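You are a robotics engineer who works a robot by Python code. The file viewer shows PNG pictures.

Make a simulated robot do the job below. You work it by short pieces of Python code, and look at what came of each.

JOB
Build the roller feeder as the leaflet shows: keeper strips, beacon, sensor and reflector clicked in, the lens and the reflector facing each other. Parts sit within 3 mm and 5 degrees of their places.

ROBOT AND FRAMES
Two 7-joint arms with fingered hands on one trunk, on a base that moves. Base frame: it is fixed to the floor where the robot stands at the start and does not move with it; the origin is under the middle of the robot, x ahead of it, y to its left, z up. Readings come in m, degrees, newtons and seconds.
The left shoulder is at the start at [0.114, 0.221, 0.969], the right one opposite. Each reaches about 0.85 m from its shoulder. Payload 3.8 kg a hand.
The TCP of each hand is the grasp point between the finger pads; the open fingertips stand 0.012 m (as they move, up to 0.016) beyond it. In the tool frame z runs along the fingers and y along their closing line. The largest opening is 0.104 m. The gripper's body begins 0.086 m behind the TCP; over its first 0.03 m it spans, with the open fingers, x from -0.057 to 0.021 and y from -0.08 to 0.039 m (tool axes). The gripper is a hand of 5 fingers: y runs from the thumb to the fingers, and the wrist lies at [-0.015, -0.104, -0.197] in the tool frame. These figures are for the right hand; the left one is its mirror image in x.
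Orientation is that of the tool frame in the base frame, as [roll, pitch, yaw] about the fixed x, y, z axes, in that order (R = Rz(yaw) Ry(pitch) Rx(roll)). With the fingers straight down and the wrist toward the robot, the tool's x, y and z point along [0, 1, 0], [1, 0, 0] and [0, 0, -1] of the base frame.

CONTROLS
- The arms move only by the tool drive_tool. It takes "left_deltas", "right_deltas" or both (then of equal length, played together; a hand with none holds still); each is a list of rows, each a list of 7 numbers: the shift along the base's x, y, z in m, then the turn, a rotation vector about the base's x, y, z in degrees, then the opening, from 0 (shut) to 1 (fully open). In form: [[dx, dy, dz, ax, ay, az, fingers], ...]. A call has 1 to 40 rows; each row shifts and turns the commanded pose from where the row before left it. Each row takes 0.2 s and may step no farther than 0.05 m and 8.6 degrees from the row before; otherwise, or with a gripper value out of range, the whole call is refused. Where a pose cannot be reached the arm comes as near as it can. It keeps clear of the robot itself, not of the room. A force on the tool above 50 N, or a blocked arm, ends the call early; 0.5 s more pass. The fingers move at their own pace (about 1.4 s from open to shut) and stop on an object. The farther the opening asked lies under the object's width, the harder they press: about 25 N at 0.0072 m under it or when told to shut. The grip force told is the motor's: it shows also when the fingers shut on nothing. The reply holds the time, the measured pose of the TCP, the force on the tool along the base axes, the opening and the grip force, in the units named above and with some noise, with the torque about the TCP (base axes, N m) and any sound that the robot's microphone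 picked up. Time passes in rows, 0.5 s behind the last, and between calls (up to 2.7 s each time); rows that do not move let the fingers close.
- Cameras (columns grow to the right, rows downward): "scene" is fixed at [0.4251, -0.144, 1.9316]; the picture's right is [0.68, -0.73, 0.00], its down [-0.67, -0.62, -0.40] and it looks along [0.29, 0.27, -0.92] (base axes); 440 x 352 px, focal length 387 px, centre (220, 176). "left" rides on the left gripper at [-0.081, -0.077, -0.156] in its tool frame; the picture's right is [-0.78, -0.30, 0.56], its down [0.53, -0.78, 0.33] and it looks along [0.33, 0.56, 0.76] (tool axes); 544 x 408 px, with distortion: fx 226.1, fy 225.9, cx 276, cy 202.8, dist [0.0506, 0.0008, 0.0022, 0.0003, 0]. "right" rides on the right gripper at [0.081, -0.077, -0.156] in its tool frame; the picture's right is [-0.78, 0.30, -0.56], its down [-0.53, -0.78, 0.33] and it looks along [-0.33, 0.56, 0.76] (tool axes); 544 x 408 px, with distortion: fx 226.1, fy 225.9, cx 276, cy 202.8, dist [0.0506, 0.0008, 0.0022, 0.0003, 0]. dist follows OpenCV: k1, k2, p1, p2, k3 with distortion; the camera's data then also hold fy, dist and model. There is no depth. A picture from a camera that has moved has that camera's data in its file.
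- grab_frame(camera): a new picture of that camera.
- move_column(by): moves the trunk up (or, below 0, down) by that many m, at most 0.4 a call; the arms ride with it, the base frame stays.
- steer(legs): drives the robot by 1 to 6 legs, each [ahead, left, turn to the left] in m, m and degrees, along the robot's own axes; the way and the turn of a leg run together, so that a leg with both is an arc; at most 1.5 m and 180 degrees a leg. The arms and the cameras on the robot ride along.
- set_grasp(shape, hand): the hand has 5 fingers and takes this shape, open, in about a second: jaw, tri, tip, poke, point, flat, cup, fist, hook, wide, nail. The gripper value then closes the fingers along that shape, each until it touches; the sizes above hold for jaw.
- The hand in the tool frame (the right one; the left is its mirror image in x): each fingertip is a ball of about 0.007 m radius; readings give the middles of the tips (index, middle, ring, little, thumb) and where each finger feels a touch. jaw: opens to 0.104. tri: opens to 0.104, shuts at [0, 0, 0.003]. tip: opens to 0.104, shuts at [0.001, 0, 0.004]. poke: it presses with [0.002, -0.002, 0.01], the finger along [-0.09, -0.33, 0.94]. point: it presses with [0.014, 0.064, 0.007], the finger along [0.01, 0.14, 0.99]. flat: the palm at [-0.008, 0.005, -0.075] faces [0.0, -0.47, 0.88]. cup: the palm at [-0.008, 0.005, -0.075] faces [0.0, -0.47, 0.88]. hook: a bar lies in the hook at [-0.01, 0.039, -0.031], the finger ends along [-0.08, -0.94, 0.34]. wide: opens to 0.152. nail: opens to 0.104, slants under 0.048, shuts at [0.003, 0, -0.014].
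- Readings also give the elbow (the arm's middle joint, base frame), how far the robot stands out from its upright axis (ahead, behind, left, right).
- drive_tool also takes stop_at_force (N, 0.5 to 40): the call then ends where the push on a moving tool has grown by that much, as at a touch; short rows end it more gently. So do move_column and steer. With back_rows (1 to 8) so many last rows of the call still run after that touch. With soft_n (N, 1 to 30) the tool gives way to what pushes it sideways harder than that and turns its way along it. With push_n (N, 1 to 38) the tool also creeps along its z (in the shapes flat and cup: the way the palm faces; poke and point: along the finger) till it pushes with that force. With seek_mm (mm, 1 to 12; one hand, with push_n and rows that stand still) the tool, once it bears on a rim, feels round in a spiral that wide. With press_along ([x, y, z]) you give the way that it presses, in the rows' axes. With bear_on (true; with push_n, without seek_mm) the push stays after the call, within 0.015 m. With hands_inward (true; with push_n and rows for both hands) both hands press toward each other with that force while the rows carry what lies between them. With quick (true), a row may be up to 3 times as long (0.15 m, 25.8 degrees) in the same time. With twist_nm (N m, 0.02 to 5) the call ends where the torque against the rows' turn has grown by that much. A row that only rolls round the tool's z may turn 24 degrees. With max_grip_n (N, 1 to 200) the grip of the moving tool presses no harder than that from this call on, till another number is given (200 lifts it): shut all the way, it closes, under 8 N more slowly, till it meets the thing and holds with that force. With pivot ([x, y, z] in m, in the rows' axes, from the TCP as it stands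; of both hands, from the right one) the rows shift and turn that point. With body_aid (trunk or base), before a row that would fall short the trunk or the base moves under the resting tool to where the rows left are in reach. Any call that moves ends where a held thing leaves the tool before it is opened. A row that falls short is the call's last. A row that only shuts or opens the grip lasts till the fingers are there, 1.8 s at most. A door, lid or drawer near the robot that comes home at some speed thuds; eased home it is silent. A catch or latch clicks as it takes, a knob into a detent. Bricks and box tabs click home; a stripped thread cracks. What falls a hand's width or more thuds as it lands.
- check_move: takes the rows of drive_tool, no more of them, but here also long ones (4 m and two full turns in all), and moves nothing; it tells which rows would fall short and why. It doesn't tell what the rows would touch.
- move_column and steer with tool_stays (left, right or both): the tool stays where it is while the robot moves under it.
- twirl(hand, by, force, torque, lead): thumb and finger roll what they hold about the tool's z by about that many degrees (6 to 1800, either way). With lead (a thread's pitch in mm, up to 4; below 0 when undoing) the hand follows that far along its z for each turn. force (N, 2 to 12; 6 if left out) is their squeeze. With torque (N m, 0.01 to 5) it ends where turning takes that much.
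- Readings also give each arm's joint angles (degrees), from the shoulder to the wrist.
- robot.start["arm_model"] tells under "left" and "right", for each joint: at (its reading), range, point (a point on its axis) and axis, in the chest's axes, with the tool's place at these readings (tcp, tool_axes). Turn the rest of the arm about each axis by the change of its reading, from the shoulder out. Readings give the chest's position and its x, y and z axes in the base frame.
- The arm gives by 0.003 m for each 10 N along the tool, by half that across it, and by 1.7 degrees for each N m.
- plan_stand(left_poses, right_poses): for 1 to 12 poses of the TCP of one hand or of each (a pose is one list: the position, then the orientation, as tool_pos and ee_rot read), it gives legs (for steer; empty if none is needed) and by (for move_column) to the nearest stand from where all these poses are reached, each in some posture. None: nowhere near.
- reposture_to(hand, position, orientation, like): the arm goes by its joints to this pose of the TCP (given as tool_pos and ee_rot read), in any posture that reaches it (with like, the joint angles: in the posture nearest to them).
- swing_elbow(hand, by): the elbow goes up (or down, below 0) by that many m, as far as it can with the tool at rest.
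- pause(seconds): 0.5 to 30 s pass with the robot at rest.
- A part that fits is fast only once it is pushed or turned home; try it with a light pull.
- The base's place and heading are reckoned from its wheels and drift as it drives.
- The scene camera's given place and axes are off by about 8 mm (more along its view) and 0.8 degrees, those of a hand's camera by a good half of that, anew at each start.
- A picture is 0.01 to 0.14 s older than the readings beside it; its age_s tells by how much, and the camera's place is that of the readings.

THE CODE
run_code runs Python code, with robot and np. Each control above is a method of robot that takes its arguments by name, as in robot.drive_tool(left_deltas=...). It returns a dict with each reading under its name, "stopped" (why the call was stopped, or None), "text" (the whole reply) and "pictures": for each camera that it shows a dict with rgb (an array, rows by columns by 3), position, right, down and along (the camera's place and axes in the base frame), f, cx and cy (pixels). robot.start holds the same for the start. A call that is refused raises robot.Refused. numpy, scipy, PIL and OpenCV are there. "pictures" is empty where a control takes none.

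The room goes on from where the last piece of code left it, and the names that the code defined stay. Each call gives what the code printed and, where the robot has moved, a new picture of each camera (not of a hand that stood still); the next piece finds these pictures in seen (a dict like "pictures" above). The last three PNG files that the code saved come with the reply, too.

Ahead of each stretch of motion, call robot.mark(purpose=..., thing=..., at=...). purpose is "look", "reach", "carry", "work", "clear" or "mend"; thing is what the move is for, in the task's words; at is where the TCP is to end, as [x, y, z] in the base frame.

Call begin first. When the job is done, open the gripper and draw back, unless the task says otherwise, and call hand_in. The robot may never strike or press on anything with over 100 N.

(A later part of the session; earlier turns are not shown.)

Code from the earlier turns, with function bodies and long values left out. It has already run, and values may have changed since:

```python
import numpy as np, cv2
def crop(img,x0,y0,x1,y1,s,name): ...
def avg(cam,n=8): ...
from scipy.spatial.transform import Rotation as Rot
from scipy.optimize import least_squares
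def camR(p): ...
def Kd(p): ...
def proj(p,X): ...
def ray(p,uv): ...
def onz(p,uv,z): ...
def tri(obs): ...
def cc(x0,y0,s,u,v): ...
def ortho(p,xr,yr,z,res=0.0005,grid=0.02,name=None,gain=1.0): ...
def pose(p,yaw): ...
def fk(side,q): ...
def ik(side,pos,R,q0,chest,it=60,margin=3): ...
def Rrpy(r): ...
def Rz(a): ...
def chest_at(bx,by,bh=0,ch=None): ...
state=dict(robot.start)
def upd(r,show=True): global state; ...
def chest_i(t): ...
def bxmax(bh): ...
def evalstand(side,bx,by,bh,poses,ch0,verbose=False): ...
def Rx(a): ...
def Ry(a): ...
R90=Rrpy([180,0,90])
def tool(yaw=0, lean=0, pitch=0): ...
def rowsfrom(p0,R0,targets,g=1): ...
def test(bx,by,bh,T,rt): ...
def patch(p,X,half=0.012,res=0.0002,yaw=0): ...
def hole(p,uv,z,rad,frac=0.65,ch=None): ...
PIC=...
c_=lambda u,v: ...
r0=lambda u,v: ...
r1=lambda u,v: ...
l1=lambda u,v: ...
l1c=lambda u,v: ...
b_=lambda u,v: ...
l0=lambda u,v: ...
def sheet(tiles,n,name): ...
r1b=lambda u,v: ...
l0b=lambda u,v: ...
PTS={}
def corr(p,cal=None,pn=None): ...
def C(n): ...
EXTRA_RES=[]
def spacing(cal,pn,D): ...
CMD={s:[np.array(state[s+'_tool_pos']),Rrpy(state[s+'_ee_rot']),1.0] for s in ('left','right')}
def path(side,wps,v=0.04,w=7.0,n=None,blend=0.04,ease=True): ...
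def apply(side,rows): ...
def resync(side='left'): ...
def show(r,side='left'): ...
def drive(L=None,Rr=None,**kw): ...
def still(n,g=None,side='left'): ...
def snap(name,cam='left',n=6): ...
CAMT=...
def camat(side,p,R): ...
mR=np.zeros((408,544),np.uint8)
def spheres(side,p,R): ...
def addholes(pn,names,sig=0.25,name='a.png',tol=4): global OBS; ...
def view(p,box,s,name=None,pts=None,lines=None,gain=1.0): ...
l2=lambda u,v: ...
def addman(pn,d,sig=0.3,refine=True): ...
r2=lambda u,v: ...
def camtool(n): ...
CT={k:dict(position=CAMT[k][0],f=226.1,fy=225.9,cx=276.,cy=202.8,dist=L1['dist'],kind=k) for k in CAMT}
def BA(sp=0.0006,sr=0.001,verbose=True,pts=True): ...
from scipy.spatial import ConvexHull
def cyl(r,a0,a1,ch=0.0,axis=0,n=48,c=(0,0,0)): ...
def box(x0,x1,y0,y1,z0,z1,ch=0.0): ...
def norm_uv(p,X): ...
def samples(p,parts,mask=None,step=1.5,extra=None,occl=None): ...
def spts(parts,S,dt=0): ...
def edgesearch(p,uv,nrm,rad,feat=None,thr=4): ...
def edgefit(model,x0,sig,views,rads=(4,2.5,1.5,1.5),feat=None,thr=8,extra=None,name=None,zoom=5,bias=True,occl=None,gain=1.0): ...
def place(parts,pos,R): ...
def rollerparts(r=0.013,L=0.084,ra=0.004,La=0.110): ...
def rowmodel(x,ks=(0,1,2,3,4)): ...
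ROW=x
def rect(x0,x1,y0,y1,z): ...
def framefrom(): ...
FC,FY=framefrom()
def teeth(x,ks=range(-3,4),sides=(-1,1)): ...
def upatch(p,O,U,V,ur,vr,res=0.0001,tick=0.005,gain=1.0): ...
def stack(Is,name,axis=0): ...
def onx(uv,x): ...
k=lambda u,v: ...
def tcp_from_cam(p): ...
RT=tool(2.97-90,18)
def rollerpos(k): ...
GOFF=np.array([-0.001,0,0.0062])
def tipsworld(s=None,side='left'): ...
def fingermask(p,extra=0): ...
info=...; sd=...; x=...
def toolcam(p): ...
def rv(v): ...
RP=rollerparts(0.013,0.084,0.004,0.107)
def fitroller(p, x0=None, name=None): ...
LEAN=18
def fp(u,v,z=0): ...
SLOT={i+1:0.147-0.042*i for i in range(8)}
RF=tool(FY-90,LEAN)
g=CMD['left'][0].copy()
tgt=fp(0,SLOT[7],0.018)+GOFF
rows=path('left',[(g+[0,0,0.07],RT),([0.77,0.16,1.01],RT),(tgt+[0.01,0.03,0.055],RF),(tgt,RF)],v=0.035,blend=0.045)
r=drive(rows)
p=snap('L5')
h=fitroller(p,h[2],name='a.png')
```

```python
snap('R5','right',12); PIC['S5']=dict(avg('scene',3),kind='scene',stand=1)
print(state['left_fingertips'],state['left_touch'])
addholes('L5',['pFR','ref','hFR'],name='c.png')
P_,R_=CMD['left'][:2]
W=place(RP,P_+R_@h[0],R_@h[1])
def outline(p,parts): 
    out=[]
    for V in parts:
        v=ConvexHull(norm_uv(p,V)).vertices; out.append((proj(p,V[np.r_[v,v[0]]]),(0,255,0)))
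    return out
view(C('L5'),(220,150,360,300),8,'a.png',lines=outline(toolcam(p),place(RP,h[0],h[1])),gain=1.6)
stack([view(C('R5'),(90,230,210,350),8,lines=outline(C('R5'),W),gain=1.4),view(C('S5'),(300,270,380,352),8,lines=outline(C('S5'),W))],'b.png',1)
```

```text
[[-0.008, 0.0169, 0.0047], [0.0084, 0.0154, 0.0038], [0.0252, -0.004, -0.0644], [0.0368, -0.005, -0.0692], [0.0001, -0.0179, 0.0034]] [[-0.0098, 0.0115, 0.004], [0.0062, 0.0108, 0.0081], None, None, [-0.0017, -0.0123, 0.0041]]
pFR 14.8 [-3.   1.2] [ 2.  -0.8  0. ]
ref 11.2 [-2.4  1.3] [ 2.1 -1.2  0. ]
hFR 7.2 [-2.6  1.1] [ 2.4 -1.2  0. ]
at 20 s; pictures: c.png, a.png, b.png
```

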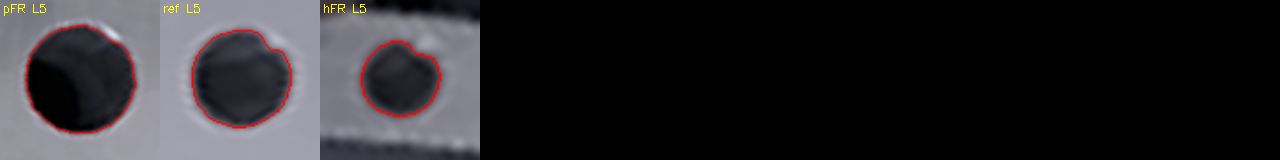

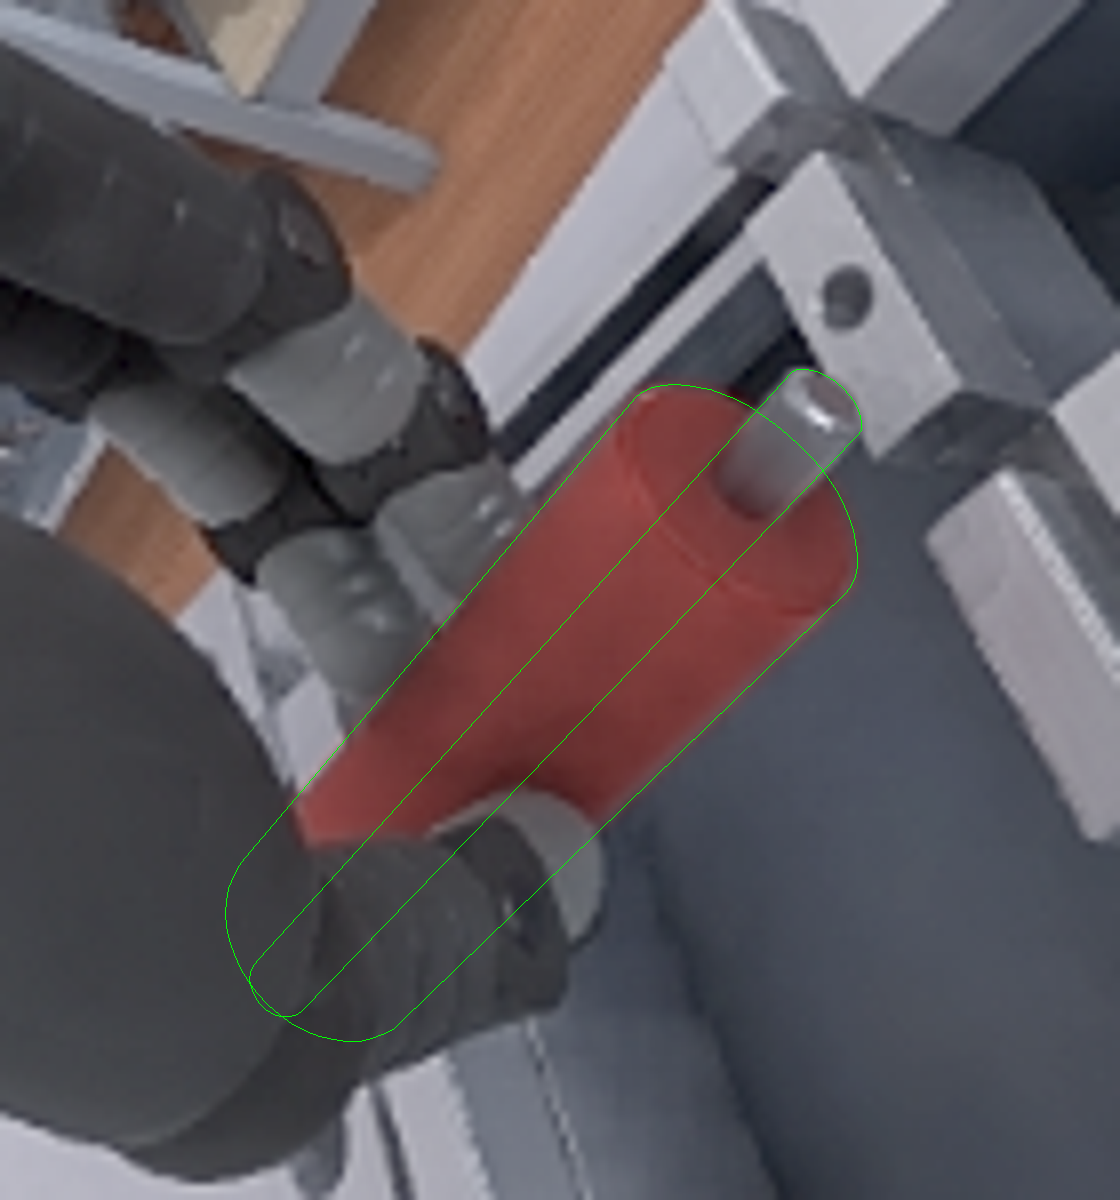

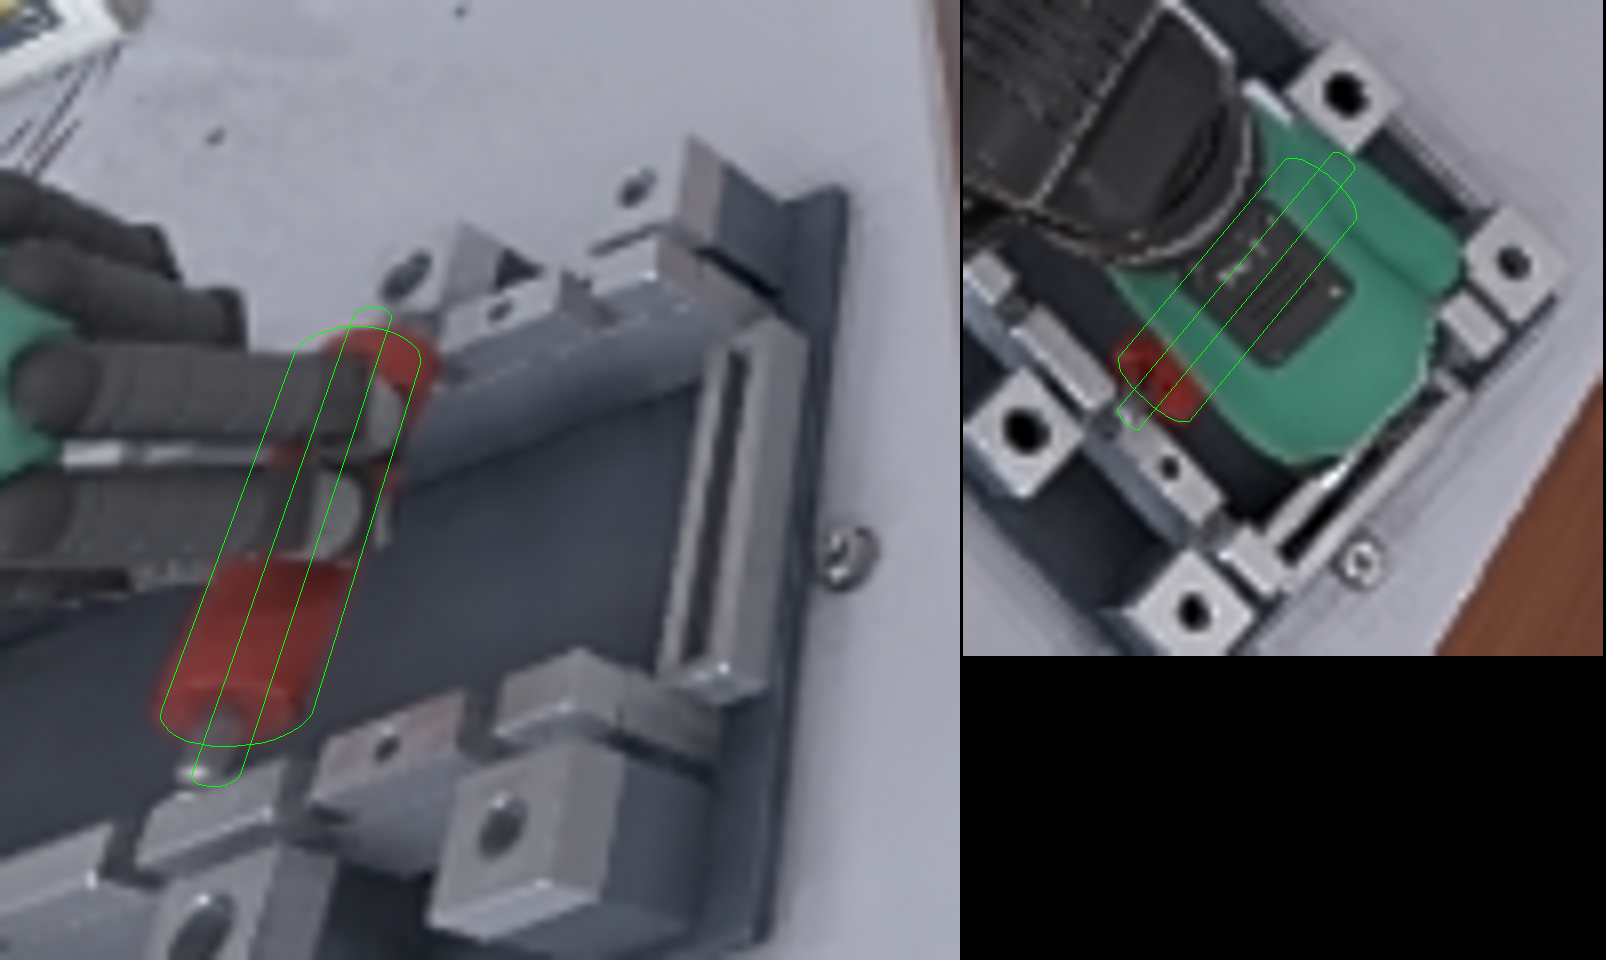

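```python
addholes('L3',['railA_R','railB_R'],name=None); addholes('L4',['railA_R','railB_R'],name=None)
p=C('L5'); view(p,(130,270,350,408),7,'a.png',pts=[(proj(p,np.array(list(PTS.values()))),(255,0,0))],gain=1.3)
for k in PTS:
    uv=proj(p,PTS[k])[0]
    if 130<uv[0]<350 and 270<uv[1]<408: print(k,((uv-[130,270]+.5)*7).round())
p=C('L4'); view(p,(160,0,330,170),7,'b.png',pts=[(proj(p,np.array(list(PTS.values()))),(255,0,0))],gain=1.3)
p=C('L3'); view(p,(160,0,330,170),7,'c.png',pts=[(proj(p,np.array(list(PTS.values()))),(255,0,0))],gain=1.3)
```

```text
railA_R 8.4 [-0.2  0.3] [0.2 0.1 0. ]
railB_R 8.4 [0.  1.1] [0.3 0.6 0. ]
railA_R 8.2 [-1.1  1.2] [ 1.  -0.3  0. ]
railB_R 8.3 [-1.1  1.8] [1.1 0.5 0. ]
dC [806. 874.]
pBR [917. 151.]
spotB [1231.  737.]
at 20 s; pictures: a.png, b.png, c.png
```

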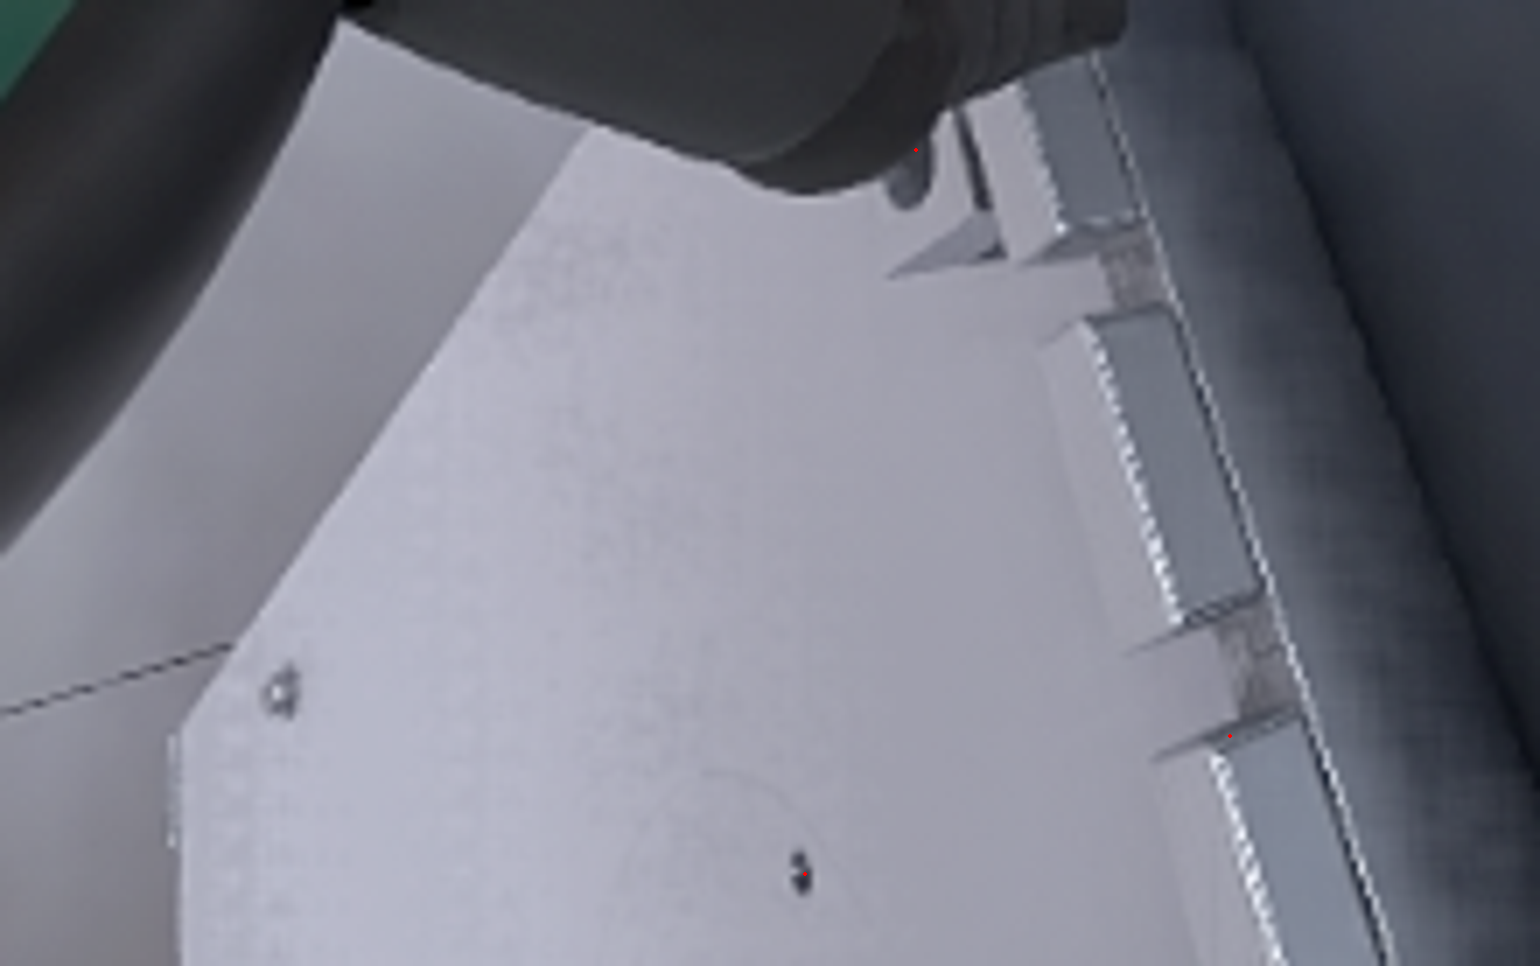

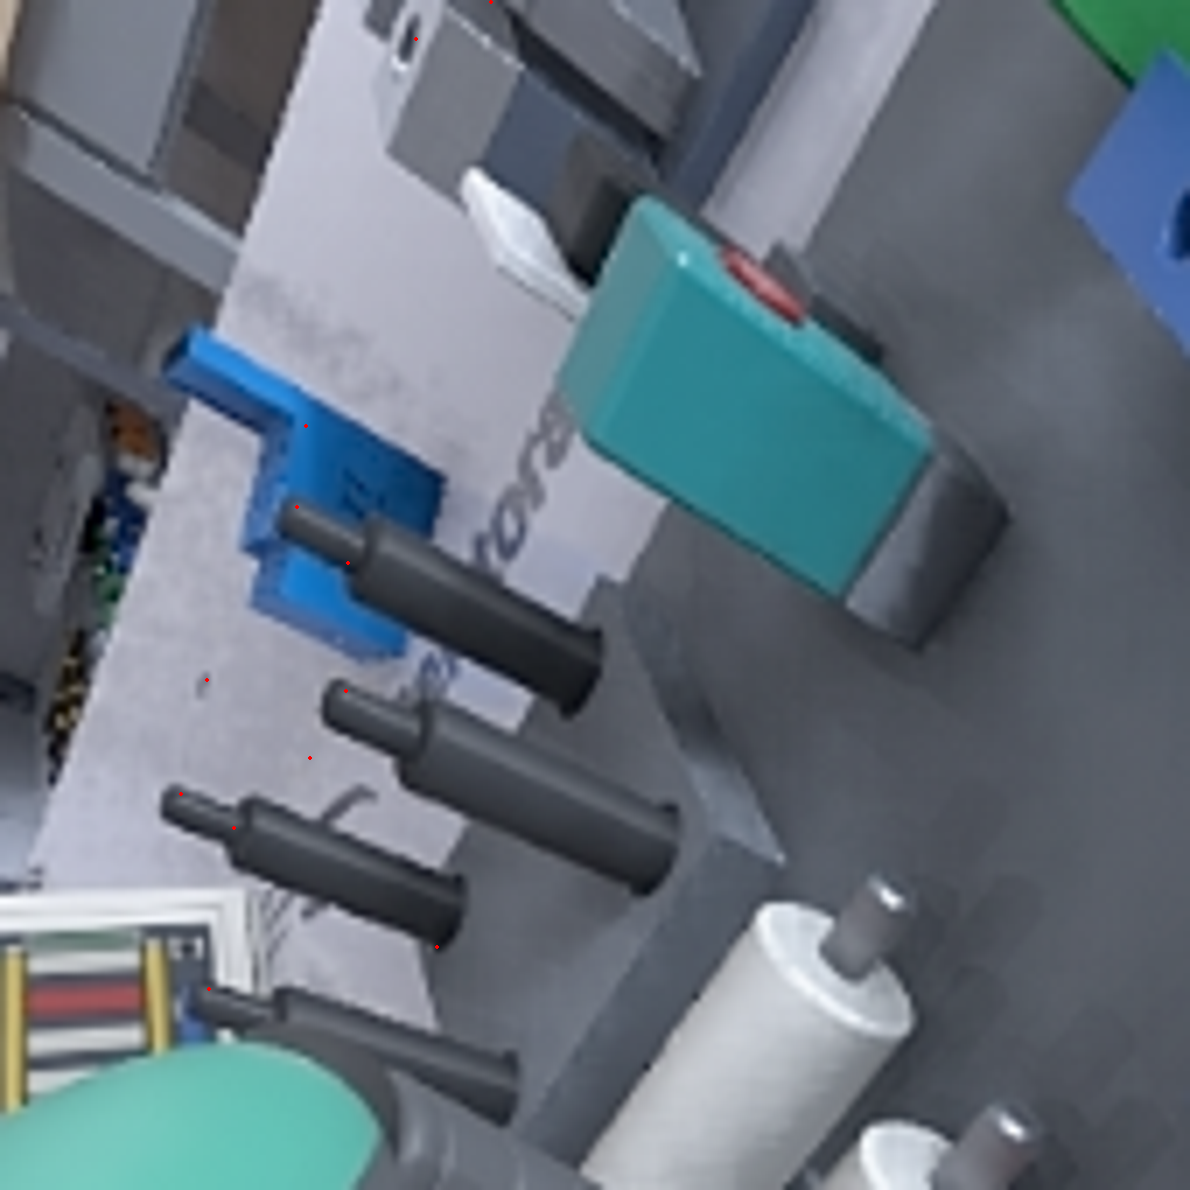

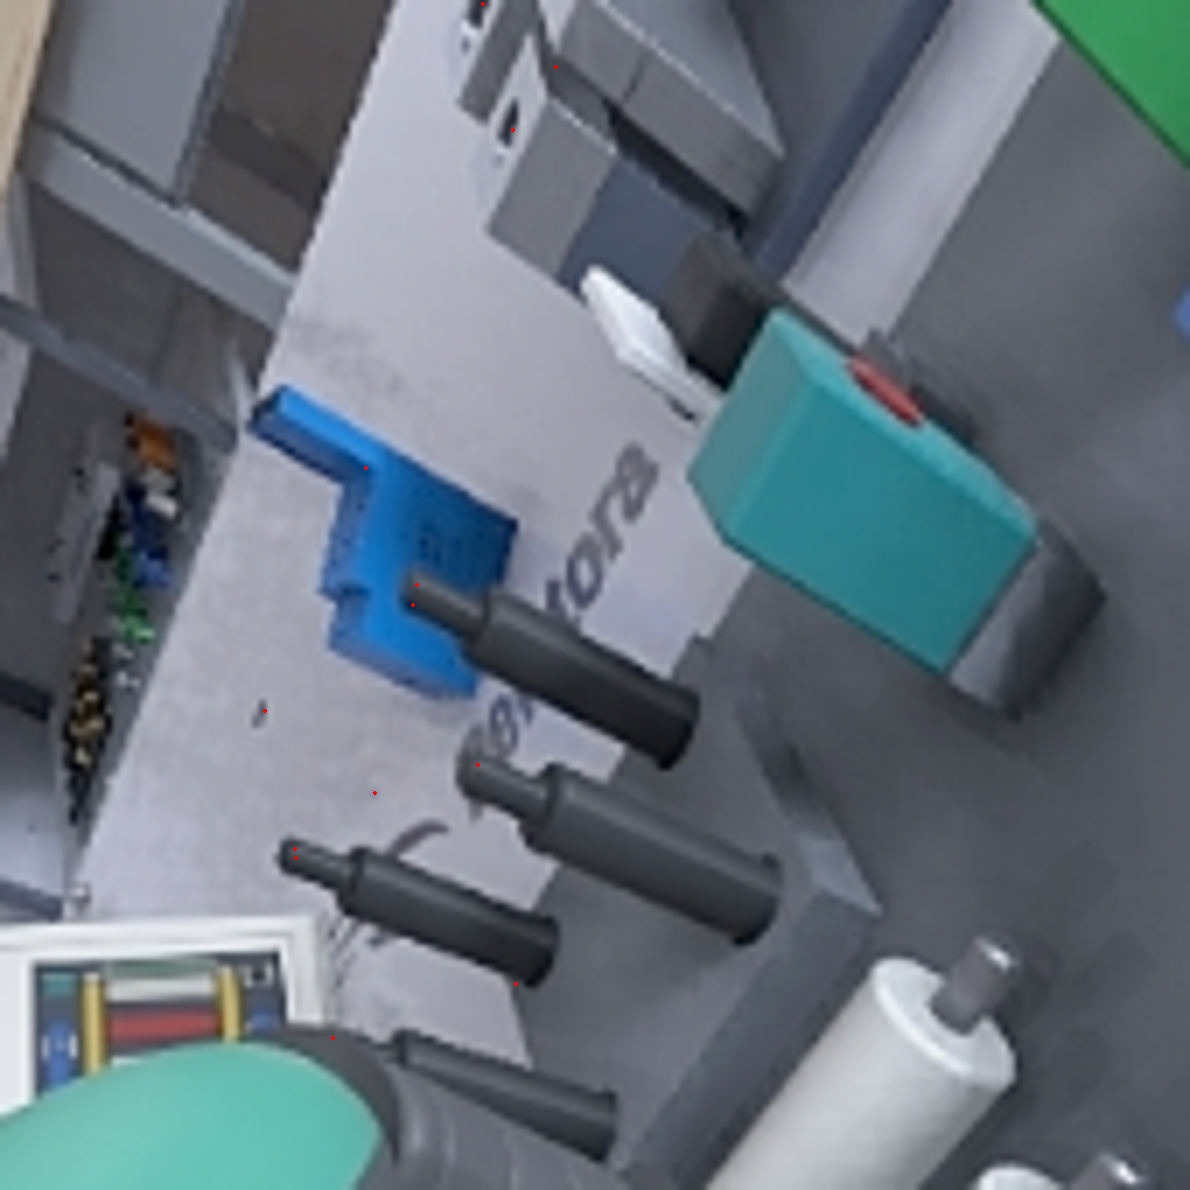

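```python
k5=lambda u,v:cc(130,270,7,u,v); k4=lambda u,v:cc(160,0,7,u,v)
addman('L5',{'dC':k5(801,873)},refine=False); addman('L4',{'dB':k4(203,684),'bea':k4(407,41)},0.5,False); addman('L3',{'dB':k4(261,713),'bea':k4(509,124)},0.5,False)
FM={'pFL':(-74,110,-2),'pFR':(-74,-90,-2),'pBL':(74,110,-2),'pBR':(74,-90,-2),'bea':(74,160,-2),'sen':(74,-158,-2),'ref':(-74,-158,-2),'hFL':(-50,126,0),'hFR':(-50,-126,0),'hBL':(50,126,0),'hBR':(50,-126,0)}
FM={k:np.array(v)/1000 for k,v in FM.items()}
def rigid(cal,pn,D):
    A=np.array(list(FM.values())); B=np.array([D[k] for k in FM]); a=A-A.mean(0); b=B-B.mean(0)
    t=np.arctan2((a[:,0]*b[:,1]-a[:,1]*b[:,0]).sum(),(a[:,:2]*b[:,:2]).sum()); c,s=np.cos(t),np.sin(t)
    return ((b-a@np.array([[c,s,0],[-s,c,0],[0,0,1]]))/0.0002).ravel()
EXTRA_RES.append(rigid)
BA(pts=['hFL','hBR','railB_R','dA'])
FC,FY=framefrom(); print(FC,FY)
```

```text
cost 26.6 n 227
scene [-0.0028  0.001   0.0035  0.0107 -0.0086 -0.002 ] +- [0.003  0.0036 0.0014 0.0032 0.0027 0.0016]
left [0.0007 0.0056 0.0036 0.0014 0.0005 0.0011] +- [0.0008 0.0007 0.0013 0.0016 0.0016 0.0015]
right [ 0.0019  0.0009  0.003   0.0053 -0.0043 -0.0023] +- [0.0011 0.0013 0.0013 0.0019 0.0016 0.0016]
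drift [-0.0012 -0.0005  0.007 ] +- [0.001  0.0014 0.0015]
S rms 0.06 [] [0.]
R0 rms 0.16 [] [-0.3 -0.3  0.1  0.8 -0.4  0. ]
L1 rms 0.23 [('post_FR', [-1.0, -0.0])] [-0.9  0.6 -1.5  2.1 -0.3 -0.4]
R1 rms 0.08 [] [-0.9 -0.8 -0.3  0.8 -1.4  0.5]
L0 rms 0.18 [] [ 0.3  0.3  0.9 -0.2  1.1 -0.3]
S0 rms 0.17 [] [0.]
L2 rms 0.24 [] [ 0.3  0.4 -0.1 -0.2  0.2  0. ]
R2 rms 0.19 [] [ 0.6 -0.   0.2 -0.6  0.7  0.4]
L5 rms 0.11 [] [-0.3  0.2 -0.3 -0.3 -0.   0.2]
L3 rms 0.21 [] [ 0.2 -0.3 -0.1 -0.2 -0.1 -0.3]
L4 rms 0.14 [] [-0.4 -0.3 -0.3 -0.3 -0.2  0.3]
dA [ 0.9959 -0.1367  0.8728] [1.3 1.1 1.2]
hBR [ 0.7144 -0.329   0.9303] [1.  0.9 1. ]
hFL [ 0.6392 -0.0686  0.9303] [0.9 0.9 1. ]
railB_R [0.73   0.2721 0.9012] [1.  0.9 1.1]
[ 0.6768 -0.1988  0.9303] -5.5267412359106025
at 20 s; pictures: none, as the robot has not moved
```

```python
SW=0.0096
FB=[]
for s in(-1,1):
    cuts=[-0.169]+[c for v in sorted(SLOT.values()) for c in(v-SW/2,v+SW/2)]+[0.169]
    for a,b in zip(cuts[::2],cuts[1::2]): FB.append((s*0.05-0.006,s*0.05+0.006,a,b,-0.014,0))
NT=len(FB)
for k in('pFL','pFR','pBL','pBR','bea','sen','ref'):
    u,v,_=FM[k]; FB.append((u-0.013,u+0.013,v-0.013,v+0.013,-0.048,-0.002))
NS=len(FB)
for s in(-1,1): FB.append((s*0.05-0.006,s*0.05+0.006,-0.169,0.169,-0.048,-0.014))
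FB=np.array(FB)
HR={k:(0.007 if k[0]=='p' else 0.0034 if k[0]=='h' else 0.0051) for k in FM}
def frameedges(step=0.0012):
    X=[];T=[]
    def seg(a,b):
        a=np.array(a);b=np.array(b);l=np.linalg.norm(b-a); n=max(2,int((l-0.003)/step))
        for t in np.linspace(0.0015/l,1-0.0015/l,n): X.append(a+(b-a)*t);T.append((b-a)/l)
    e=0.0002
    for i,(x0,x1,y0,y1,z0,z1) in enumerate(FB[:NS]):
        c=[(x0+e,y0+e),(x1-e,y0+e),(x1-e,y1-e),(x0+e,y1-e)]
        for j in range(4):
            seg((*c[j],z1-e),(*c[(j+1)%4],z1-e)); seg((*c[j],z1-0.001),(*c[j],z1-0.013))
    for k,c in FM.items():
        for a in np.arange(0,2*np.pi,step/HR[k]): X.append(c+HR[k]*np.array([np.cos(a),np.sin(a),0]));T.append([-np.sin(a),np.cos(a),0])
    return np.array(X),np.array(T)
FX,FT=frameedges()
def visible(cam,X,B):
    d=cam-X; d=d/np.linalg.norm(d,axis=1,keepdims=True); o=X+0.0012*d; ok=np.ones(len(X),bool); d=np.where(np.abs(d)<1e-9,1e-9,d)
    for b in B:
        t0=(b[0::2]+0.0003-o)/d; t1=(b[1::2]-0.0003-o)/d; tn=np.minimum(t0,t1).max(1); tf=np.maximum(t0,t1).min(1); ok&=~((tf>np.maximum(tn,0)))
    return ok
def hullmask(p,parts,grow=3,m=None):
    m=np.zeros(p['rgb'].shape[:2],np.uint8) if m is None else m.copy(); t=np.zeros_like(m)
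    for V in parts:
        c=(V-p['position'])@camR(p).T
        if c[:,2].min()<0.02: continue
        n=c[:,:2]/c[:,2:]; v=ConvexHull(n).vertices; W=V[np.r_[v,v[0]]]; W=np.vstack([np.linspace(a,b,6 if np.linalg.norm(a-b)>0.02 else 2) for a,b in zip(W[:-1],W[1:])]); cv2.fillPoly(t,[np.int32(np.clip(proj(p,W),-2000,2000).round())],1)
    return m|cv2.dilate(t,np.ones((2*grow+1,2*grow+1),np.uint8))
def moved(p,d,about=None):
    about=p['position'] if about is None else about; W=cv2.Rodrigues(np.array(d[3:],float))[0]; q=dict(p); R=camR(p)@W.T
    q.update(position=about+W@(p['position']-about)+d[:3],right=R[0],down=R[1],along=R[2]); return q
PLACED=[]
def register(p,mask,sp=0.001,sr=0.002,rads=(3,2,1.5),name=None,about=None,occ=(),quiet=False):
    F=Rz(FY); X=FX@F.T+FC; T=FT@F.T; d=np.zeros(6); sig=np.r_[np.broadcast_to(sp,3),np.broadcast_to(sr,3)]; H,W=p['rgb'].shape[:2]
    for rad in rads:
        q=moved(p,d,about); mk=hullmask(q,PLACED+list(occ),2,mask); uv=proj(q,X); nu=(X-q['position'])@camR(q).T
        ok=visible(F.T@(q['position']-FC),FX,FB)&(nu[:,2]>0.03)&(np.hypot(nu[:,0],nu[:,1])<1.6*nu[:,2])&(uv[:,0]>5)&(uv[:,0]<W-6)&(uv[:,1]>5)&(uv[:,1]<H-6)
        ok[ok]&=mk[uv[ok,1].round().astype(int),uv[ok,0].round().astype(int)]==0
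        Xs=X[ok];u=uv[ok]; tg=proj(q,Xs+1e-4*T[ok])-u; ln=np.linalg.norm(tg,axis=1); tg/=ln[:,None]; n=np.c_[tg[:,1],-tg[:,0]]
        e,g,gm=edgesearch(q,u,n,rad,thr=12); Xs=Xs[g]; m=(u+e[:,None]*n)[g]; n=n[g]; w=np.clip(gm[g]/60,0.2,1)*np.sqrt(np.clip(ln[g]*12/3,0.05,1))
        s=least_squares(lambda y:np.r_[w*((proj(moved(p,y,about),Xs)-m)*n).sum(1)/0.6,y/sig],d,x_scale=0.001,loss='cauchy'); d=s.x
    q=moved(p,d,about); uv=proj(q,Xs); r=((uv-m)*n).sum(1); sd=np.sqrt(np.diag(np.linalg.inv(s.jac.T@s.jac)))
    if not quiet: print('reg',p['kind'],'mm',(d[:3]*1000).round(2),'deg',np.degrees(d[3:]).round(2),'sd',(sd[:3]*1000).round(2),'n',len(r),'med',np.median(np.abs(r)).round(2))
    if name:
        lo=uv.min(0)-8;hi=uv.max(0)+8; view(q,(*lo,*hi),int(max(2,min(6,1200/(hi-lo).max()))),name,pts=[(m,(0,255,0)),(uv,(255,0,255))],gain=1.3)
    q['d']=d; return q
def handparts(P,R,tips):
    # rough hulls of the left hand, for masking in the other cameras
    b=lambda c,r:np.array(c)+r*np.array([[x,y,z] for x in(-1,1) for y in(-1,1) for z in(-1,1)])*0.8
    out=[np.vstack([b(t,0.008),b([t[0],t[1]+0.014*np.sign(t[1]),t[2]-0.018],0.011),b([t[0],max(0.04,t[1]+0.02) if t[1]>0 else min(-0.04,t[1]-0.025),-0.045],0.013)]) for t in np.array(tips)]
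    out.append(box(-0.025,0.058,-0.07,0.05,-0.14,-0.04)); out.append(box(-0.04,0.06,-0.15,0.0,-0.26,-0.12)); out.append(b([-0.085,-0.08,-0.165],0.025))
    return place(out,P,R)
def tcp_true(q):
    R=camR(q).T@camR(corr(CT['left'])); return q['position']-R@corr(CT['left'])['position'],R
W=place(RP,P_+R_@h[0],R_@h[1]); HP=handparts(P_,R_,state['left_fingertips'])
qL=register(C('L5'),fingermask(PIC['L5']),occ=W,name='a.png'); qR=register(corr(PIC['R5']),mR,occ=W+HP,name='b.png')
print(tcp_true(qL)[0]-CMD['left'][0])
```

```text
reg left mm [-0.99 -0.86  0.28] deg [ 0.39 -0.36 -0.02] sd [0.23 0.32 0.26] n 788 med 0.25
reg right mm [ 0.16 -0.4   0.17] deg [0.   0.06 0.17] sd [0.69 0.52 0.75] n 1173 med 0.18
[0.0009 0.0001 0.0006]
at 20 s; pictures: a.png, b.png
```

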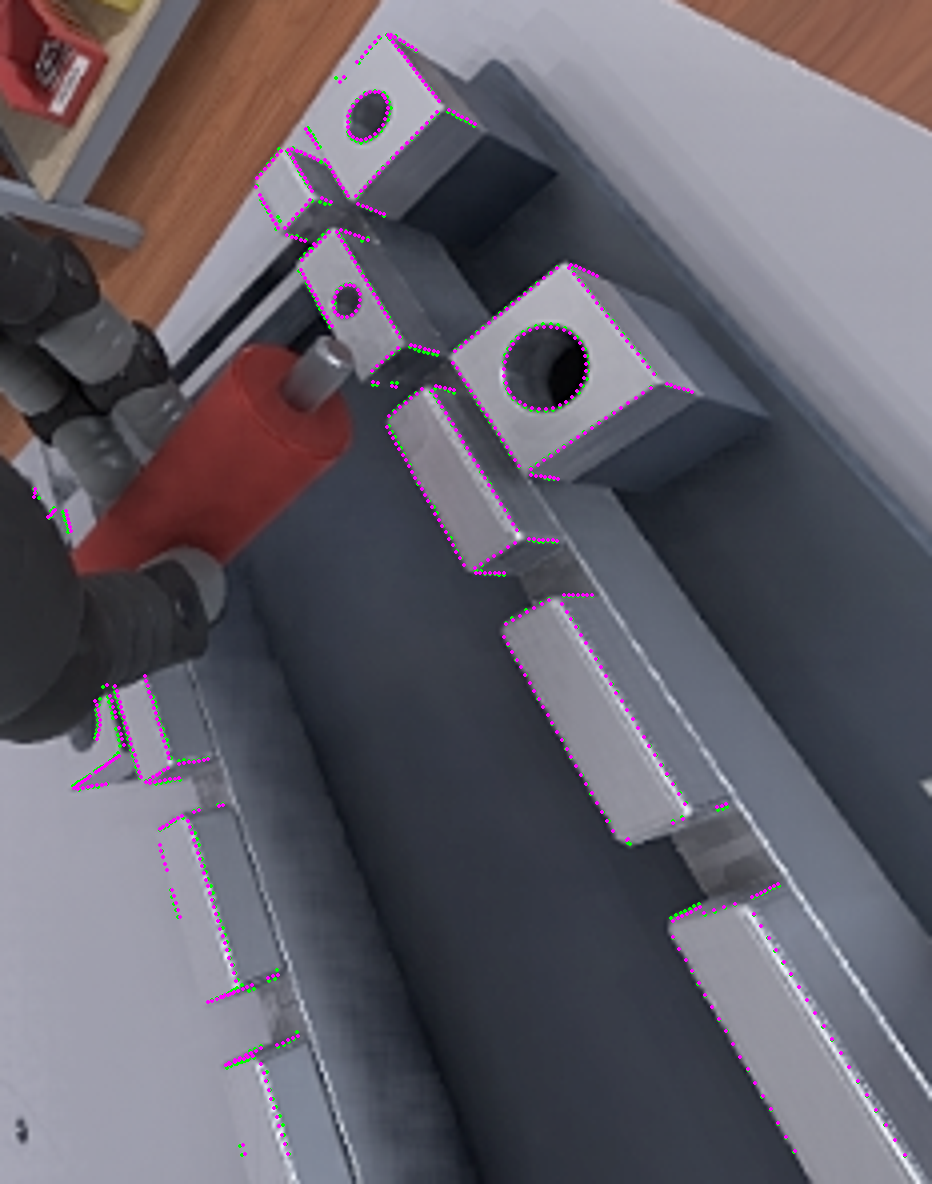

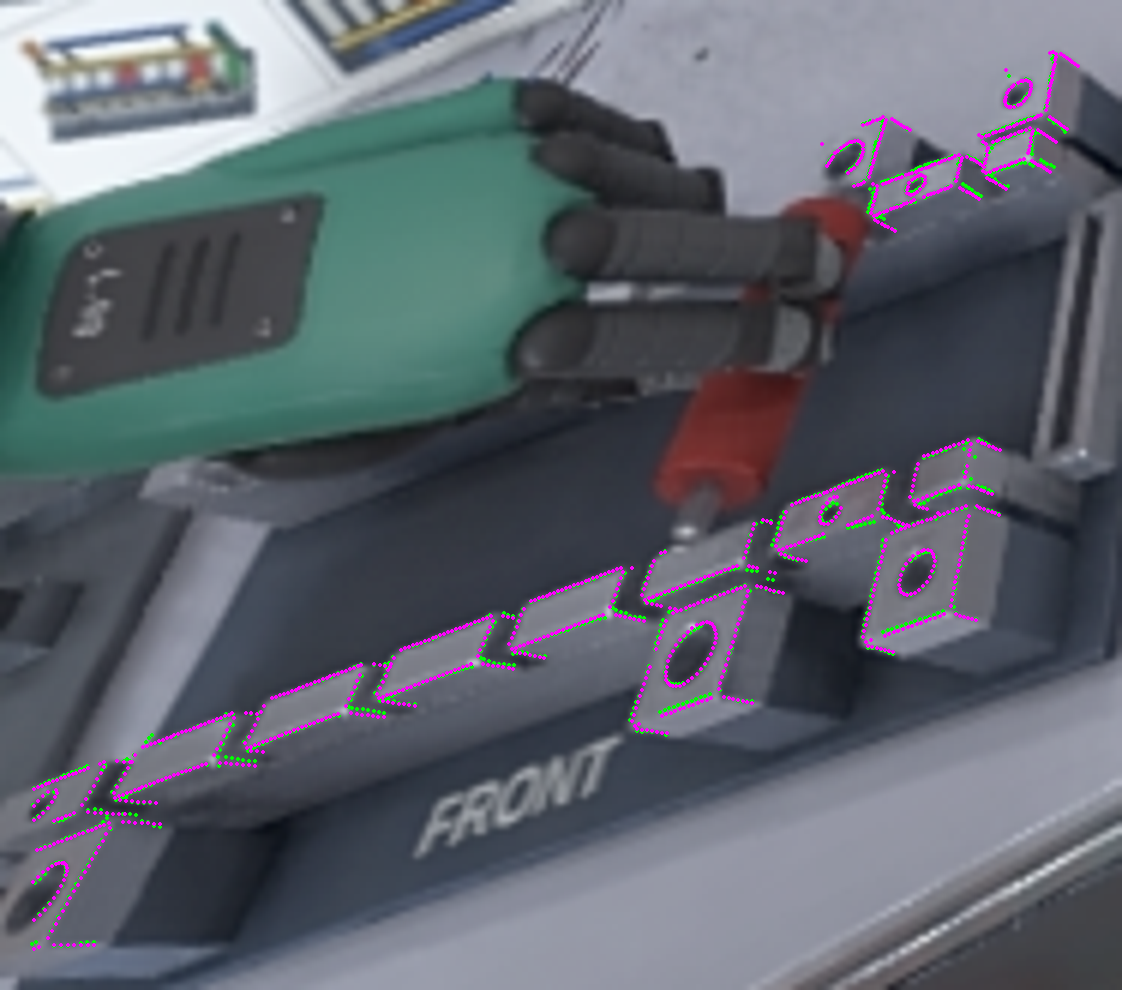

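```python
def thumbmask(p):
    m=np.zeros((408,544),np.uint8); cv2.fillPoly(m,[np.array([[0,235],[30,240],[150,160],[205,142],[222,160],[222,208],[245,225],[260,250],[262,305],[245,310],[180,280],[105,370],[95,408],[0,408]])],1)
    u=proj(corr(CT['left']),p['state']['left_fingertips'][4])[0]
    cv2.line(m,tuple(np.int32(u.round()+[-1,1])),(240,275),1,30); return m
def toframe(X): return (np.array(X)-FC)@Rz(FY)
def fit2(parts,P0,R0,sig,pL,pR,name='a.png',maskL=None,about=None,rads=(3,2,1.5,1.5),feat=None,useR=True,thr=8,rpic=None):
    W=place(parts,P0,R0); s=pL['state']; HP=handparts(CMD['left'][0],CMD['left'][1],s['left_fingertips'])
    qL=register(corr(pL),fingermask(pL),sp=0.001,sr=0.0007,occ=W,about=CMD['left'][0]); views=[(qL,thumbmask(pL) if maskL is None else maskL)]
    if useR:
        qR=register(corr(pR),mR,occ=W+HP); views.append((qR,hullmask(qR,HP,0,mR)))
    x,sd,info=edgefit(lambda x:place(parts,P0+x[:3],rv(x[3:6])@R0),np.zeros(6),sig,views,rads=rads,name=name,zoom=7,gain=1.4,feat=feat,thr=thr)
    P=P0+x[:3];R=rv(x[3:6])@R0
    print('in frame mm',(toframe(P)*1000).round(1),'rot',Rot.from_matrix(Rz(-FY)@R).as_rotvec(degrees=True).round(2),'sd',(sd[:3]*1000).round(2),sd[3:].round(2),info,'tcp-cmd',((tcp_true(qL)[0]-CMD['left'][0])*1000).round(1))
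    return P,R,views
P,R,views=fit2(RP,P_+R_@h[0],R_@h[1],[.003,.003,.003,0.01,5,5],PIC['L5'],PIC['R5'])
print(toframe(P+R@[0.05,0,0])*1000,toframe(P-R@[0.05,0,0])*1000)
T=np.array([t for t in state['left_touch'] if t]); Tw=(tcp_true(views[0][0])[0]+T@R_.T-P)@R; print(Tw*1000,np.hypot(Tw[:,1],Tw[:,2])*1000)
```

```text
reg left mm [-0.64  0.15  0.04] deg [ 0.43 -0.39 -0.01] sd [0.07 0.08 0.13] n 789 med 0.25
reg right mm [ 0.16 -0.4   0.17] deg [0.   0.06 0.17] sd [0.69 0.52 0.75] n 1173 med 0.18
in frame mm [  -0.9 -102.8   17.5] rot [0.   3.37 2.41] sd [0.18 0.23 0.3 ] [0.01 0.48 0.4 ] {'n': 135, 'med': 0.13, 'bias': 0.04} tcp-cmd [0.9 0.1 0.6]
[  49.004  -100.749    14.5351] [ -50.735  -104.9491   20.4076]
[[ -9.1844 -12.8136  -0.252 ]
 [  7.2245 -12.8427   1.7601]
 [ -0.5587  10.6237   2.637 ]] [12.8161 12.9627 10.9461]
at 20 s; pictures: a.png
```

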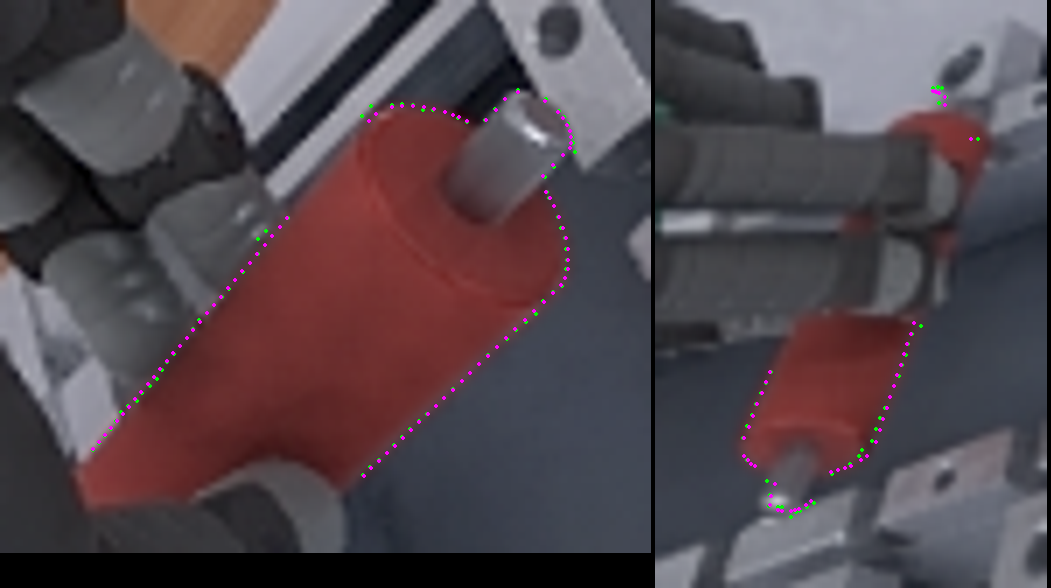

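```python
SPH=np.array([[np.cos(a)*np.cos(e),np.sin(a)*np.cos(e),np.sin(e)] for a in np.arange(0,6.28,0.785) for e in(-0.9,0,0.9)]+[[0,0,1],[0,0,-1]])
def handparts(P,R,tips):
    b=lambda c,r:np.array(c)+r*SPH; out=[]
    for t in np.array(tips):
        if t[2]<-0.035: out.append(np.vstack([b(t,0.008),b([t[0],0.025,-0.035],0.009),b([t[0],0.03,-0.07],0.009)])); continue
        sg=np.sign(t[1]); d=[t[0],t[1]+0.013*sg,t[2]-0.012]; pp=[t[0],sg*max(0.038,abs(t[1])+0.015),-0.032]
        out+=[np.vstack([b(t,0.0065),b(d,0.008)]),np.vstack([b(d,0.008),b(pp,0.009)]),np.vstack([b(pp,0.009),b([t[0],sg*0.033,-0.075],0.011)])]
    out.append(box(-0.022,0.058,-0.07,0.04,-0.14,-0.065)); out.append(box(-0.04,0.06,-0.15,0.0,-0.26,-0.12)); out.append(b([-0.085,-0.08,-0.165],0.03))
    return place(out,P,R)
P,R,views=fit2(RP,P,R,[.003,.003,.003,0.01,5,5],PIC['L5'],PIC['R5'])
print(toframe(P+R@[0.05,0,0])*1000,toframe(P-R@[0.05,0,0])*1000)
T=np.array([t for t in state['left_touch'] if t]); Tw=(tcp_true(views[0][0])[0]+T@R_.T-P)@R; print(Tw*1000,np.hypot(Tw[:,1],Tw[:,2])*1000)
qR=views[1][0]; view(qR,(90,230,210,350),9,'b.png',lines=outline(qR,place(RP,P,R))+[(l,(255,255,0)) for l,_ in outline(qR,handparts(P_,R_,state['left_fingertips']))],gain=1.4)
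```

```text
reg left mm [-0.64  0.15  0.04] deg [ 0.43 -0.39 -0.01] sd [0.07 0.08 0.13] n 789 med 0.25
reg right mm [ 0.15 -0.4   0.16] deg [0.   0.05 0.17] sd [0.69 0.52 0.75] n 1173 med 0.18
in frame mm [  -0.9 -102.8   17.5] rot [0.01 3.29 2.45] sd [0.17 0.23 0.3 ] [0.01 0.5  0.41] {'n': 140, 'med': 0.13, 'bias': 0.02} tcp-cmd [0.9 0.1 0.6]
[  49.0067 -100.7025   14.6245] [ -50.7368 -104.9743   20.3689]
[[ -9.1949 -12.8172  -0.2609]
 [  7.2165 -12.8579   1.7301]
 [ -0.5487  10.6141   2.6164]] [12.8198 12.9738 10.9318]
at 20 s; pictures: a.png, b.png
```

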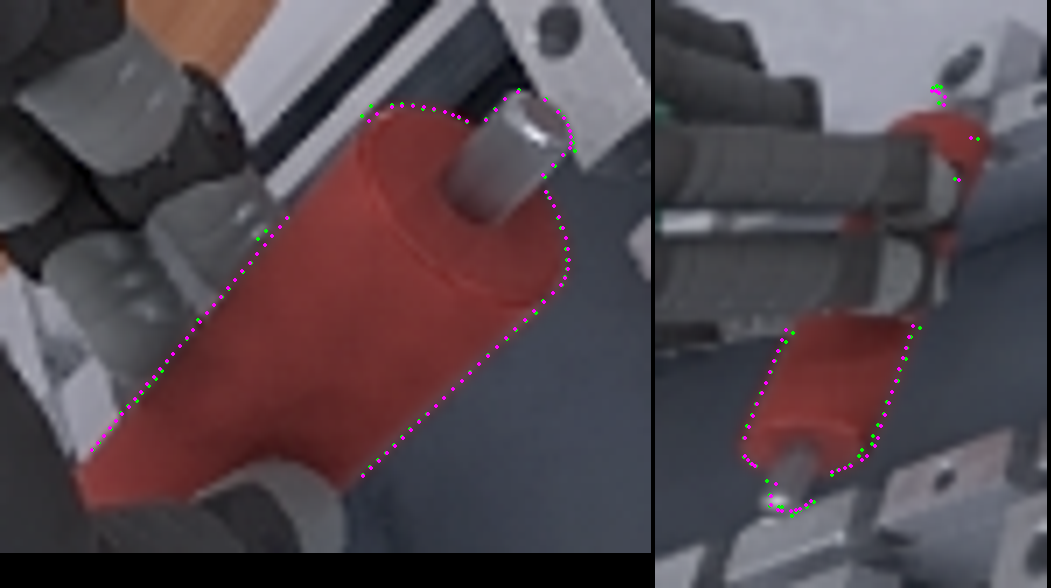

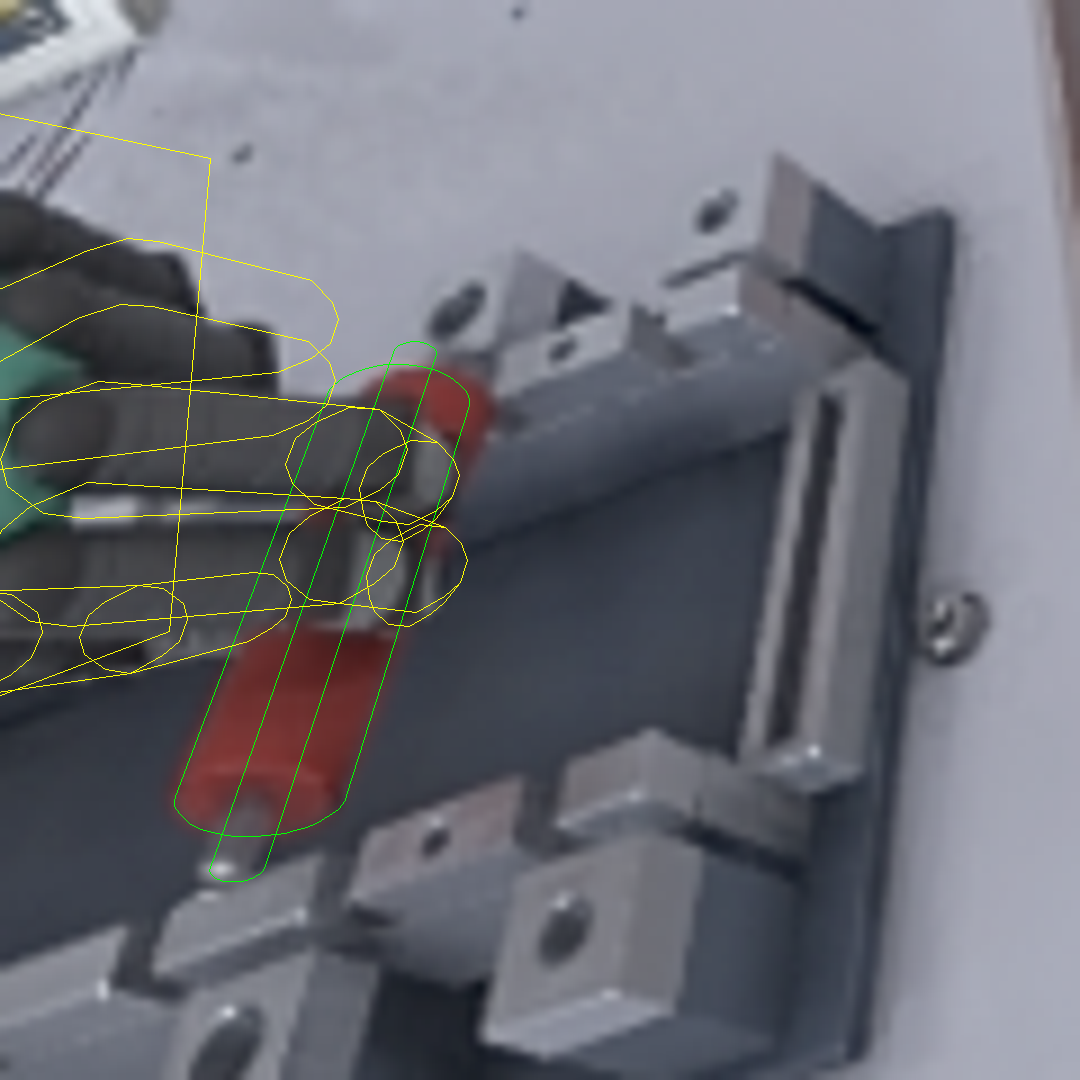

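```python
red=lambda s:(s[...,0]-0.5*(s[...,1]+s[...,2]))*1.5
P2,R2_,views=fit2(RP[:1],P+[0.001,-0.001,-0.002],Ry(4)@Rz(-2)@R,[.003,.003,.005,0.01,8,8],PIC['L5'],PIC['R5'],feat=red,rads=(5,4,3,2,1.5))
print(toframe(P2+R2_@[0.05,0,0])*1000,toframe(P2-R2_@[0.05,0,0])*1000)
Tw=(tcp_true(views[0][0])[0]+T@R_.T-P2)@R2_; print(Tw*1000,np.hypot(Tw[:,1],Tw[:,2])*1000)
qR=views[1][0];qL=views[0][0]
stack([view(qR,(90,250,170,340),9,lines=outline(qR,place(RP,P2,R2_)),gain=1.4),view(qL,(245,185,340,275),9,lines=outline(qL,place(RP,P2,R2_)),gain=1.6)],'b.png',1)
```

```text
reg left mm [-0.63  0.15  0.04] deg [ 0.43 -0.39 -0.01] sd [0.07 0.08 0.13] n 801 med 0.25
reg right mm [ 0.16 -0.37  0.13] deg [0.   0.05 0.17] sd [0.69 0.52 0.75] n 1191 med 0.17
in frame mm [  -1.  -104.1   16. ] rot [-0.21  6.6  -0.11] sd [0.15 0.14 0.17] [0.01 0.33 0.29] {'n': 144, 'med': 0.08, 'bias': -0.05} tcp-cmd [0.9 0.1 0.6]
[  48.7147 -104.2047   10.2294] [ -50.6223 -103.9887   21.7229]
[[ -8.6667 -11.9602   0.7319]
 [  7.5879 -11.2728   3.6671]
 [ -1.2579  11.8266   4.1017]] [11.9826 11.8542 12.5177]
at 20 s; pictures: a.png, b.png
```

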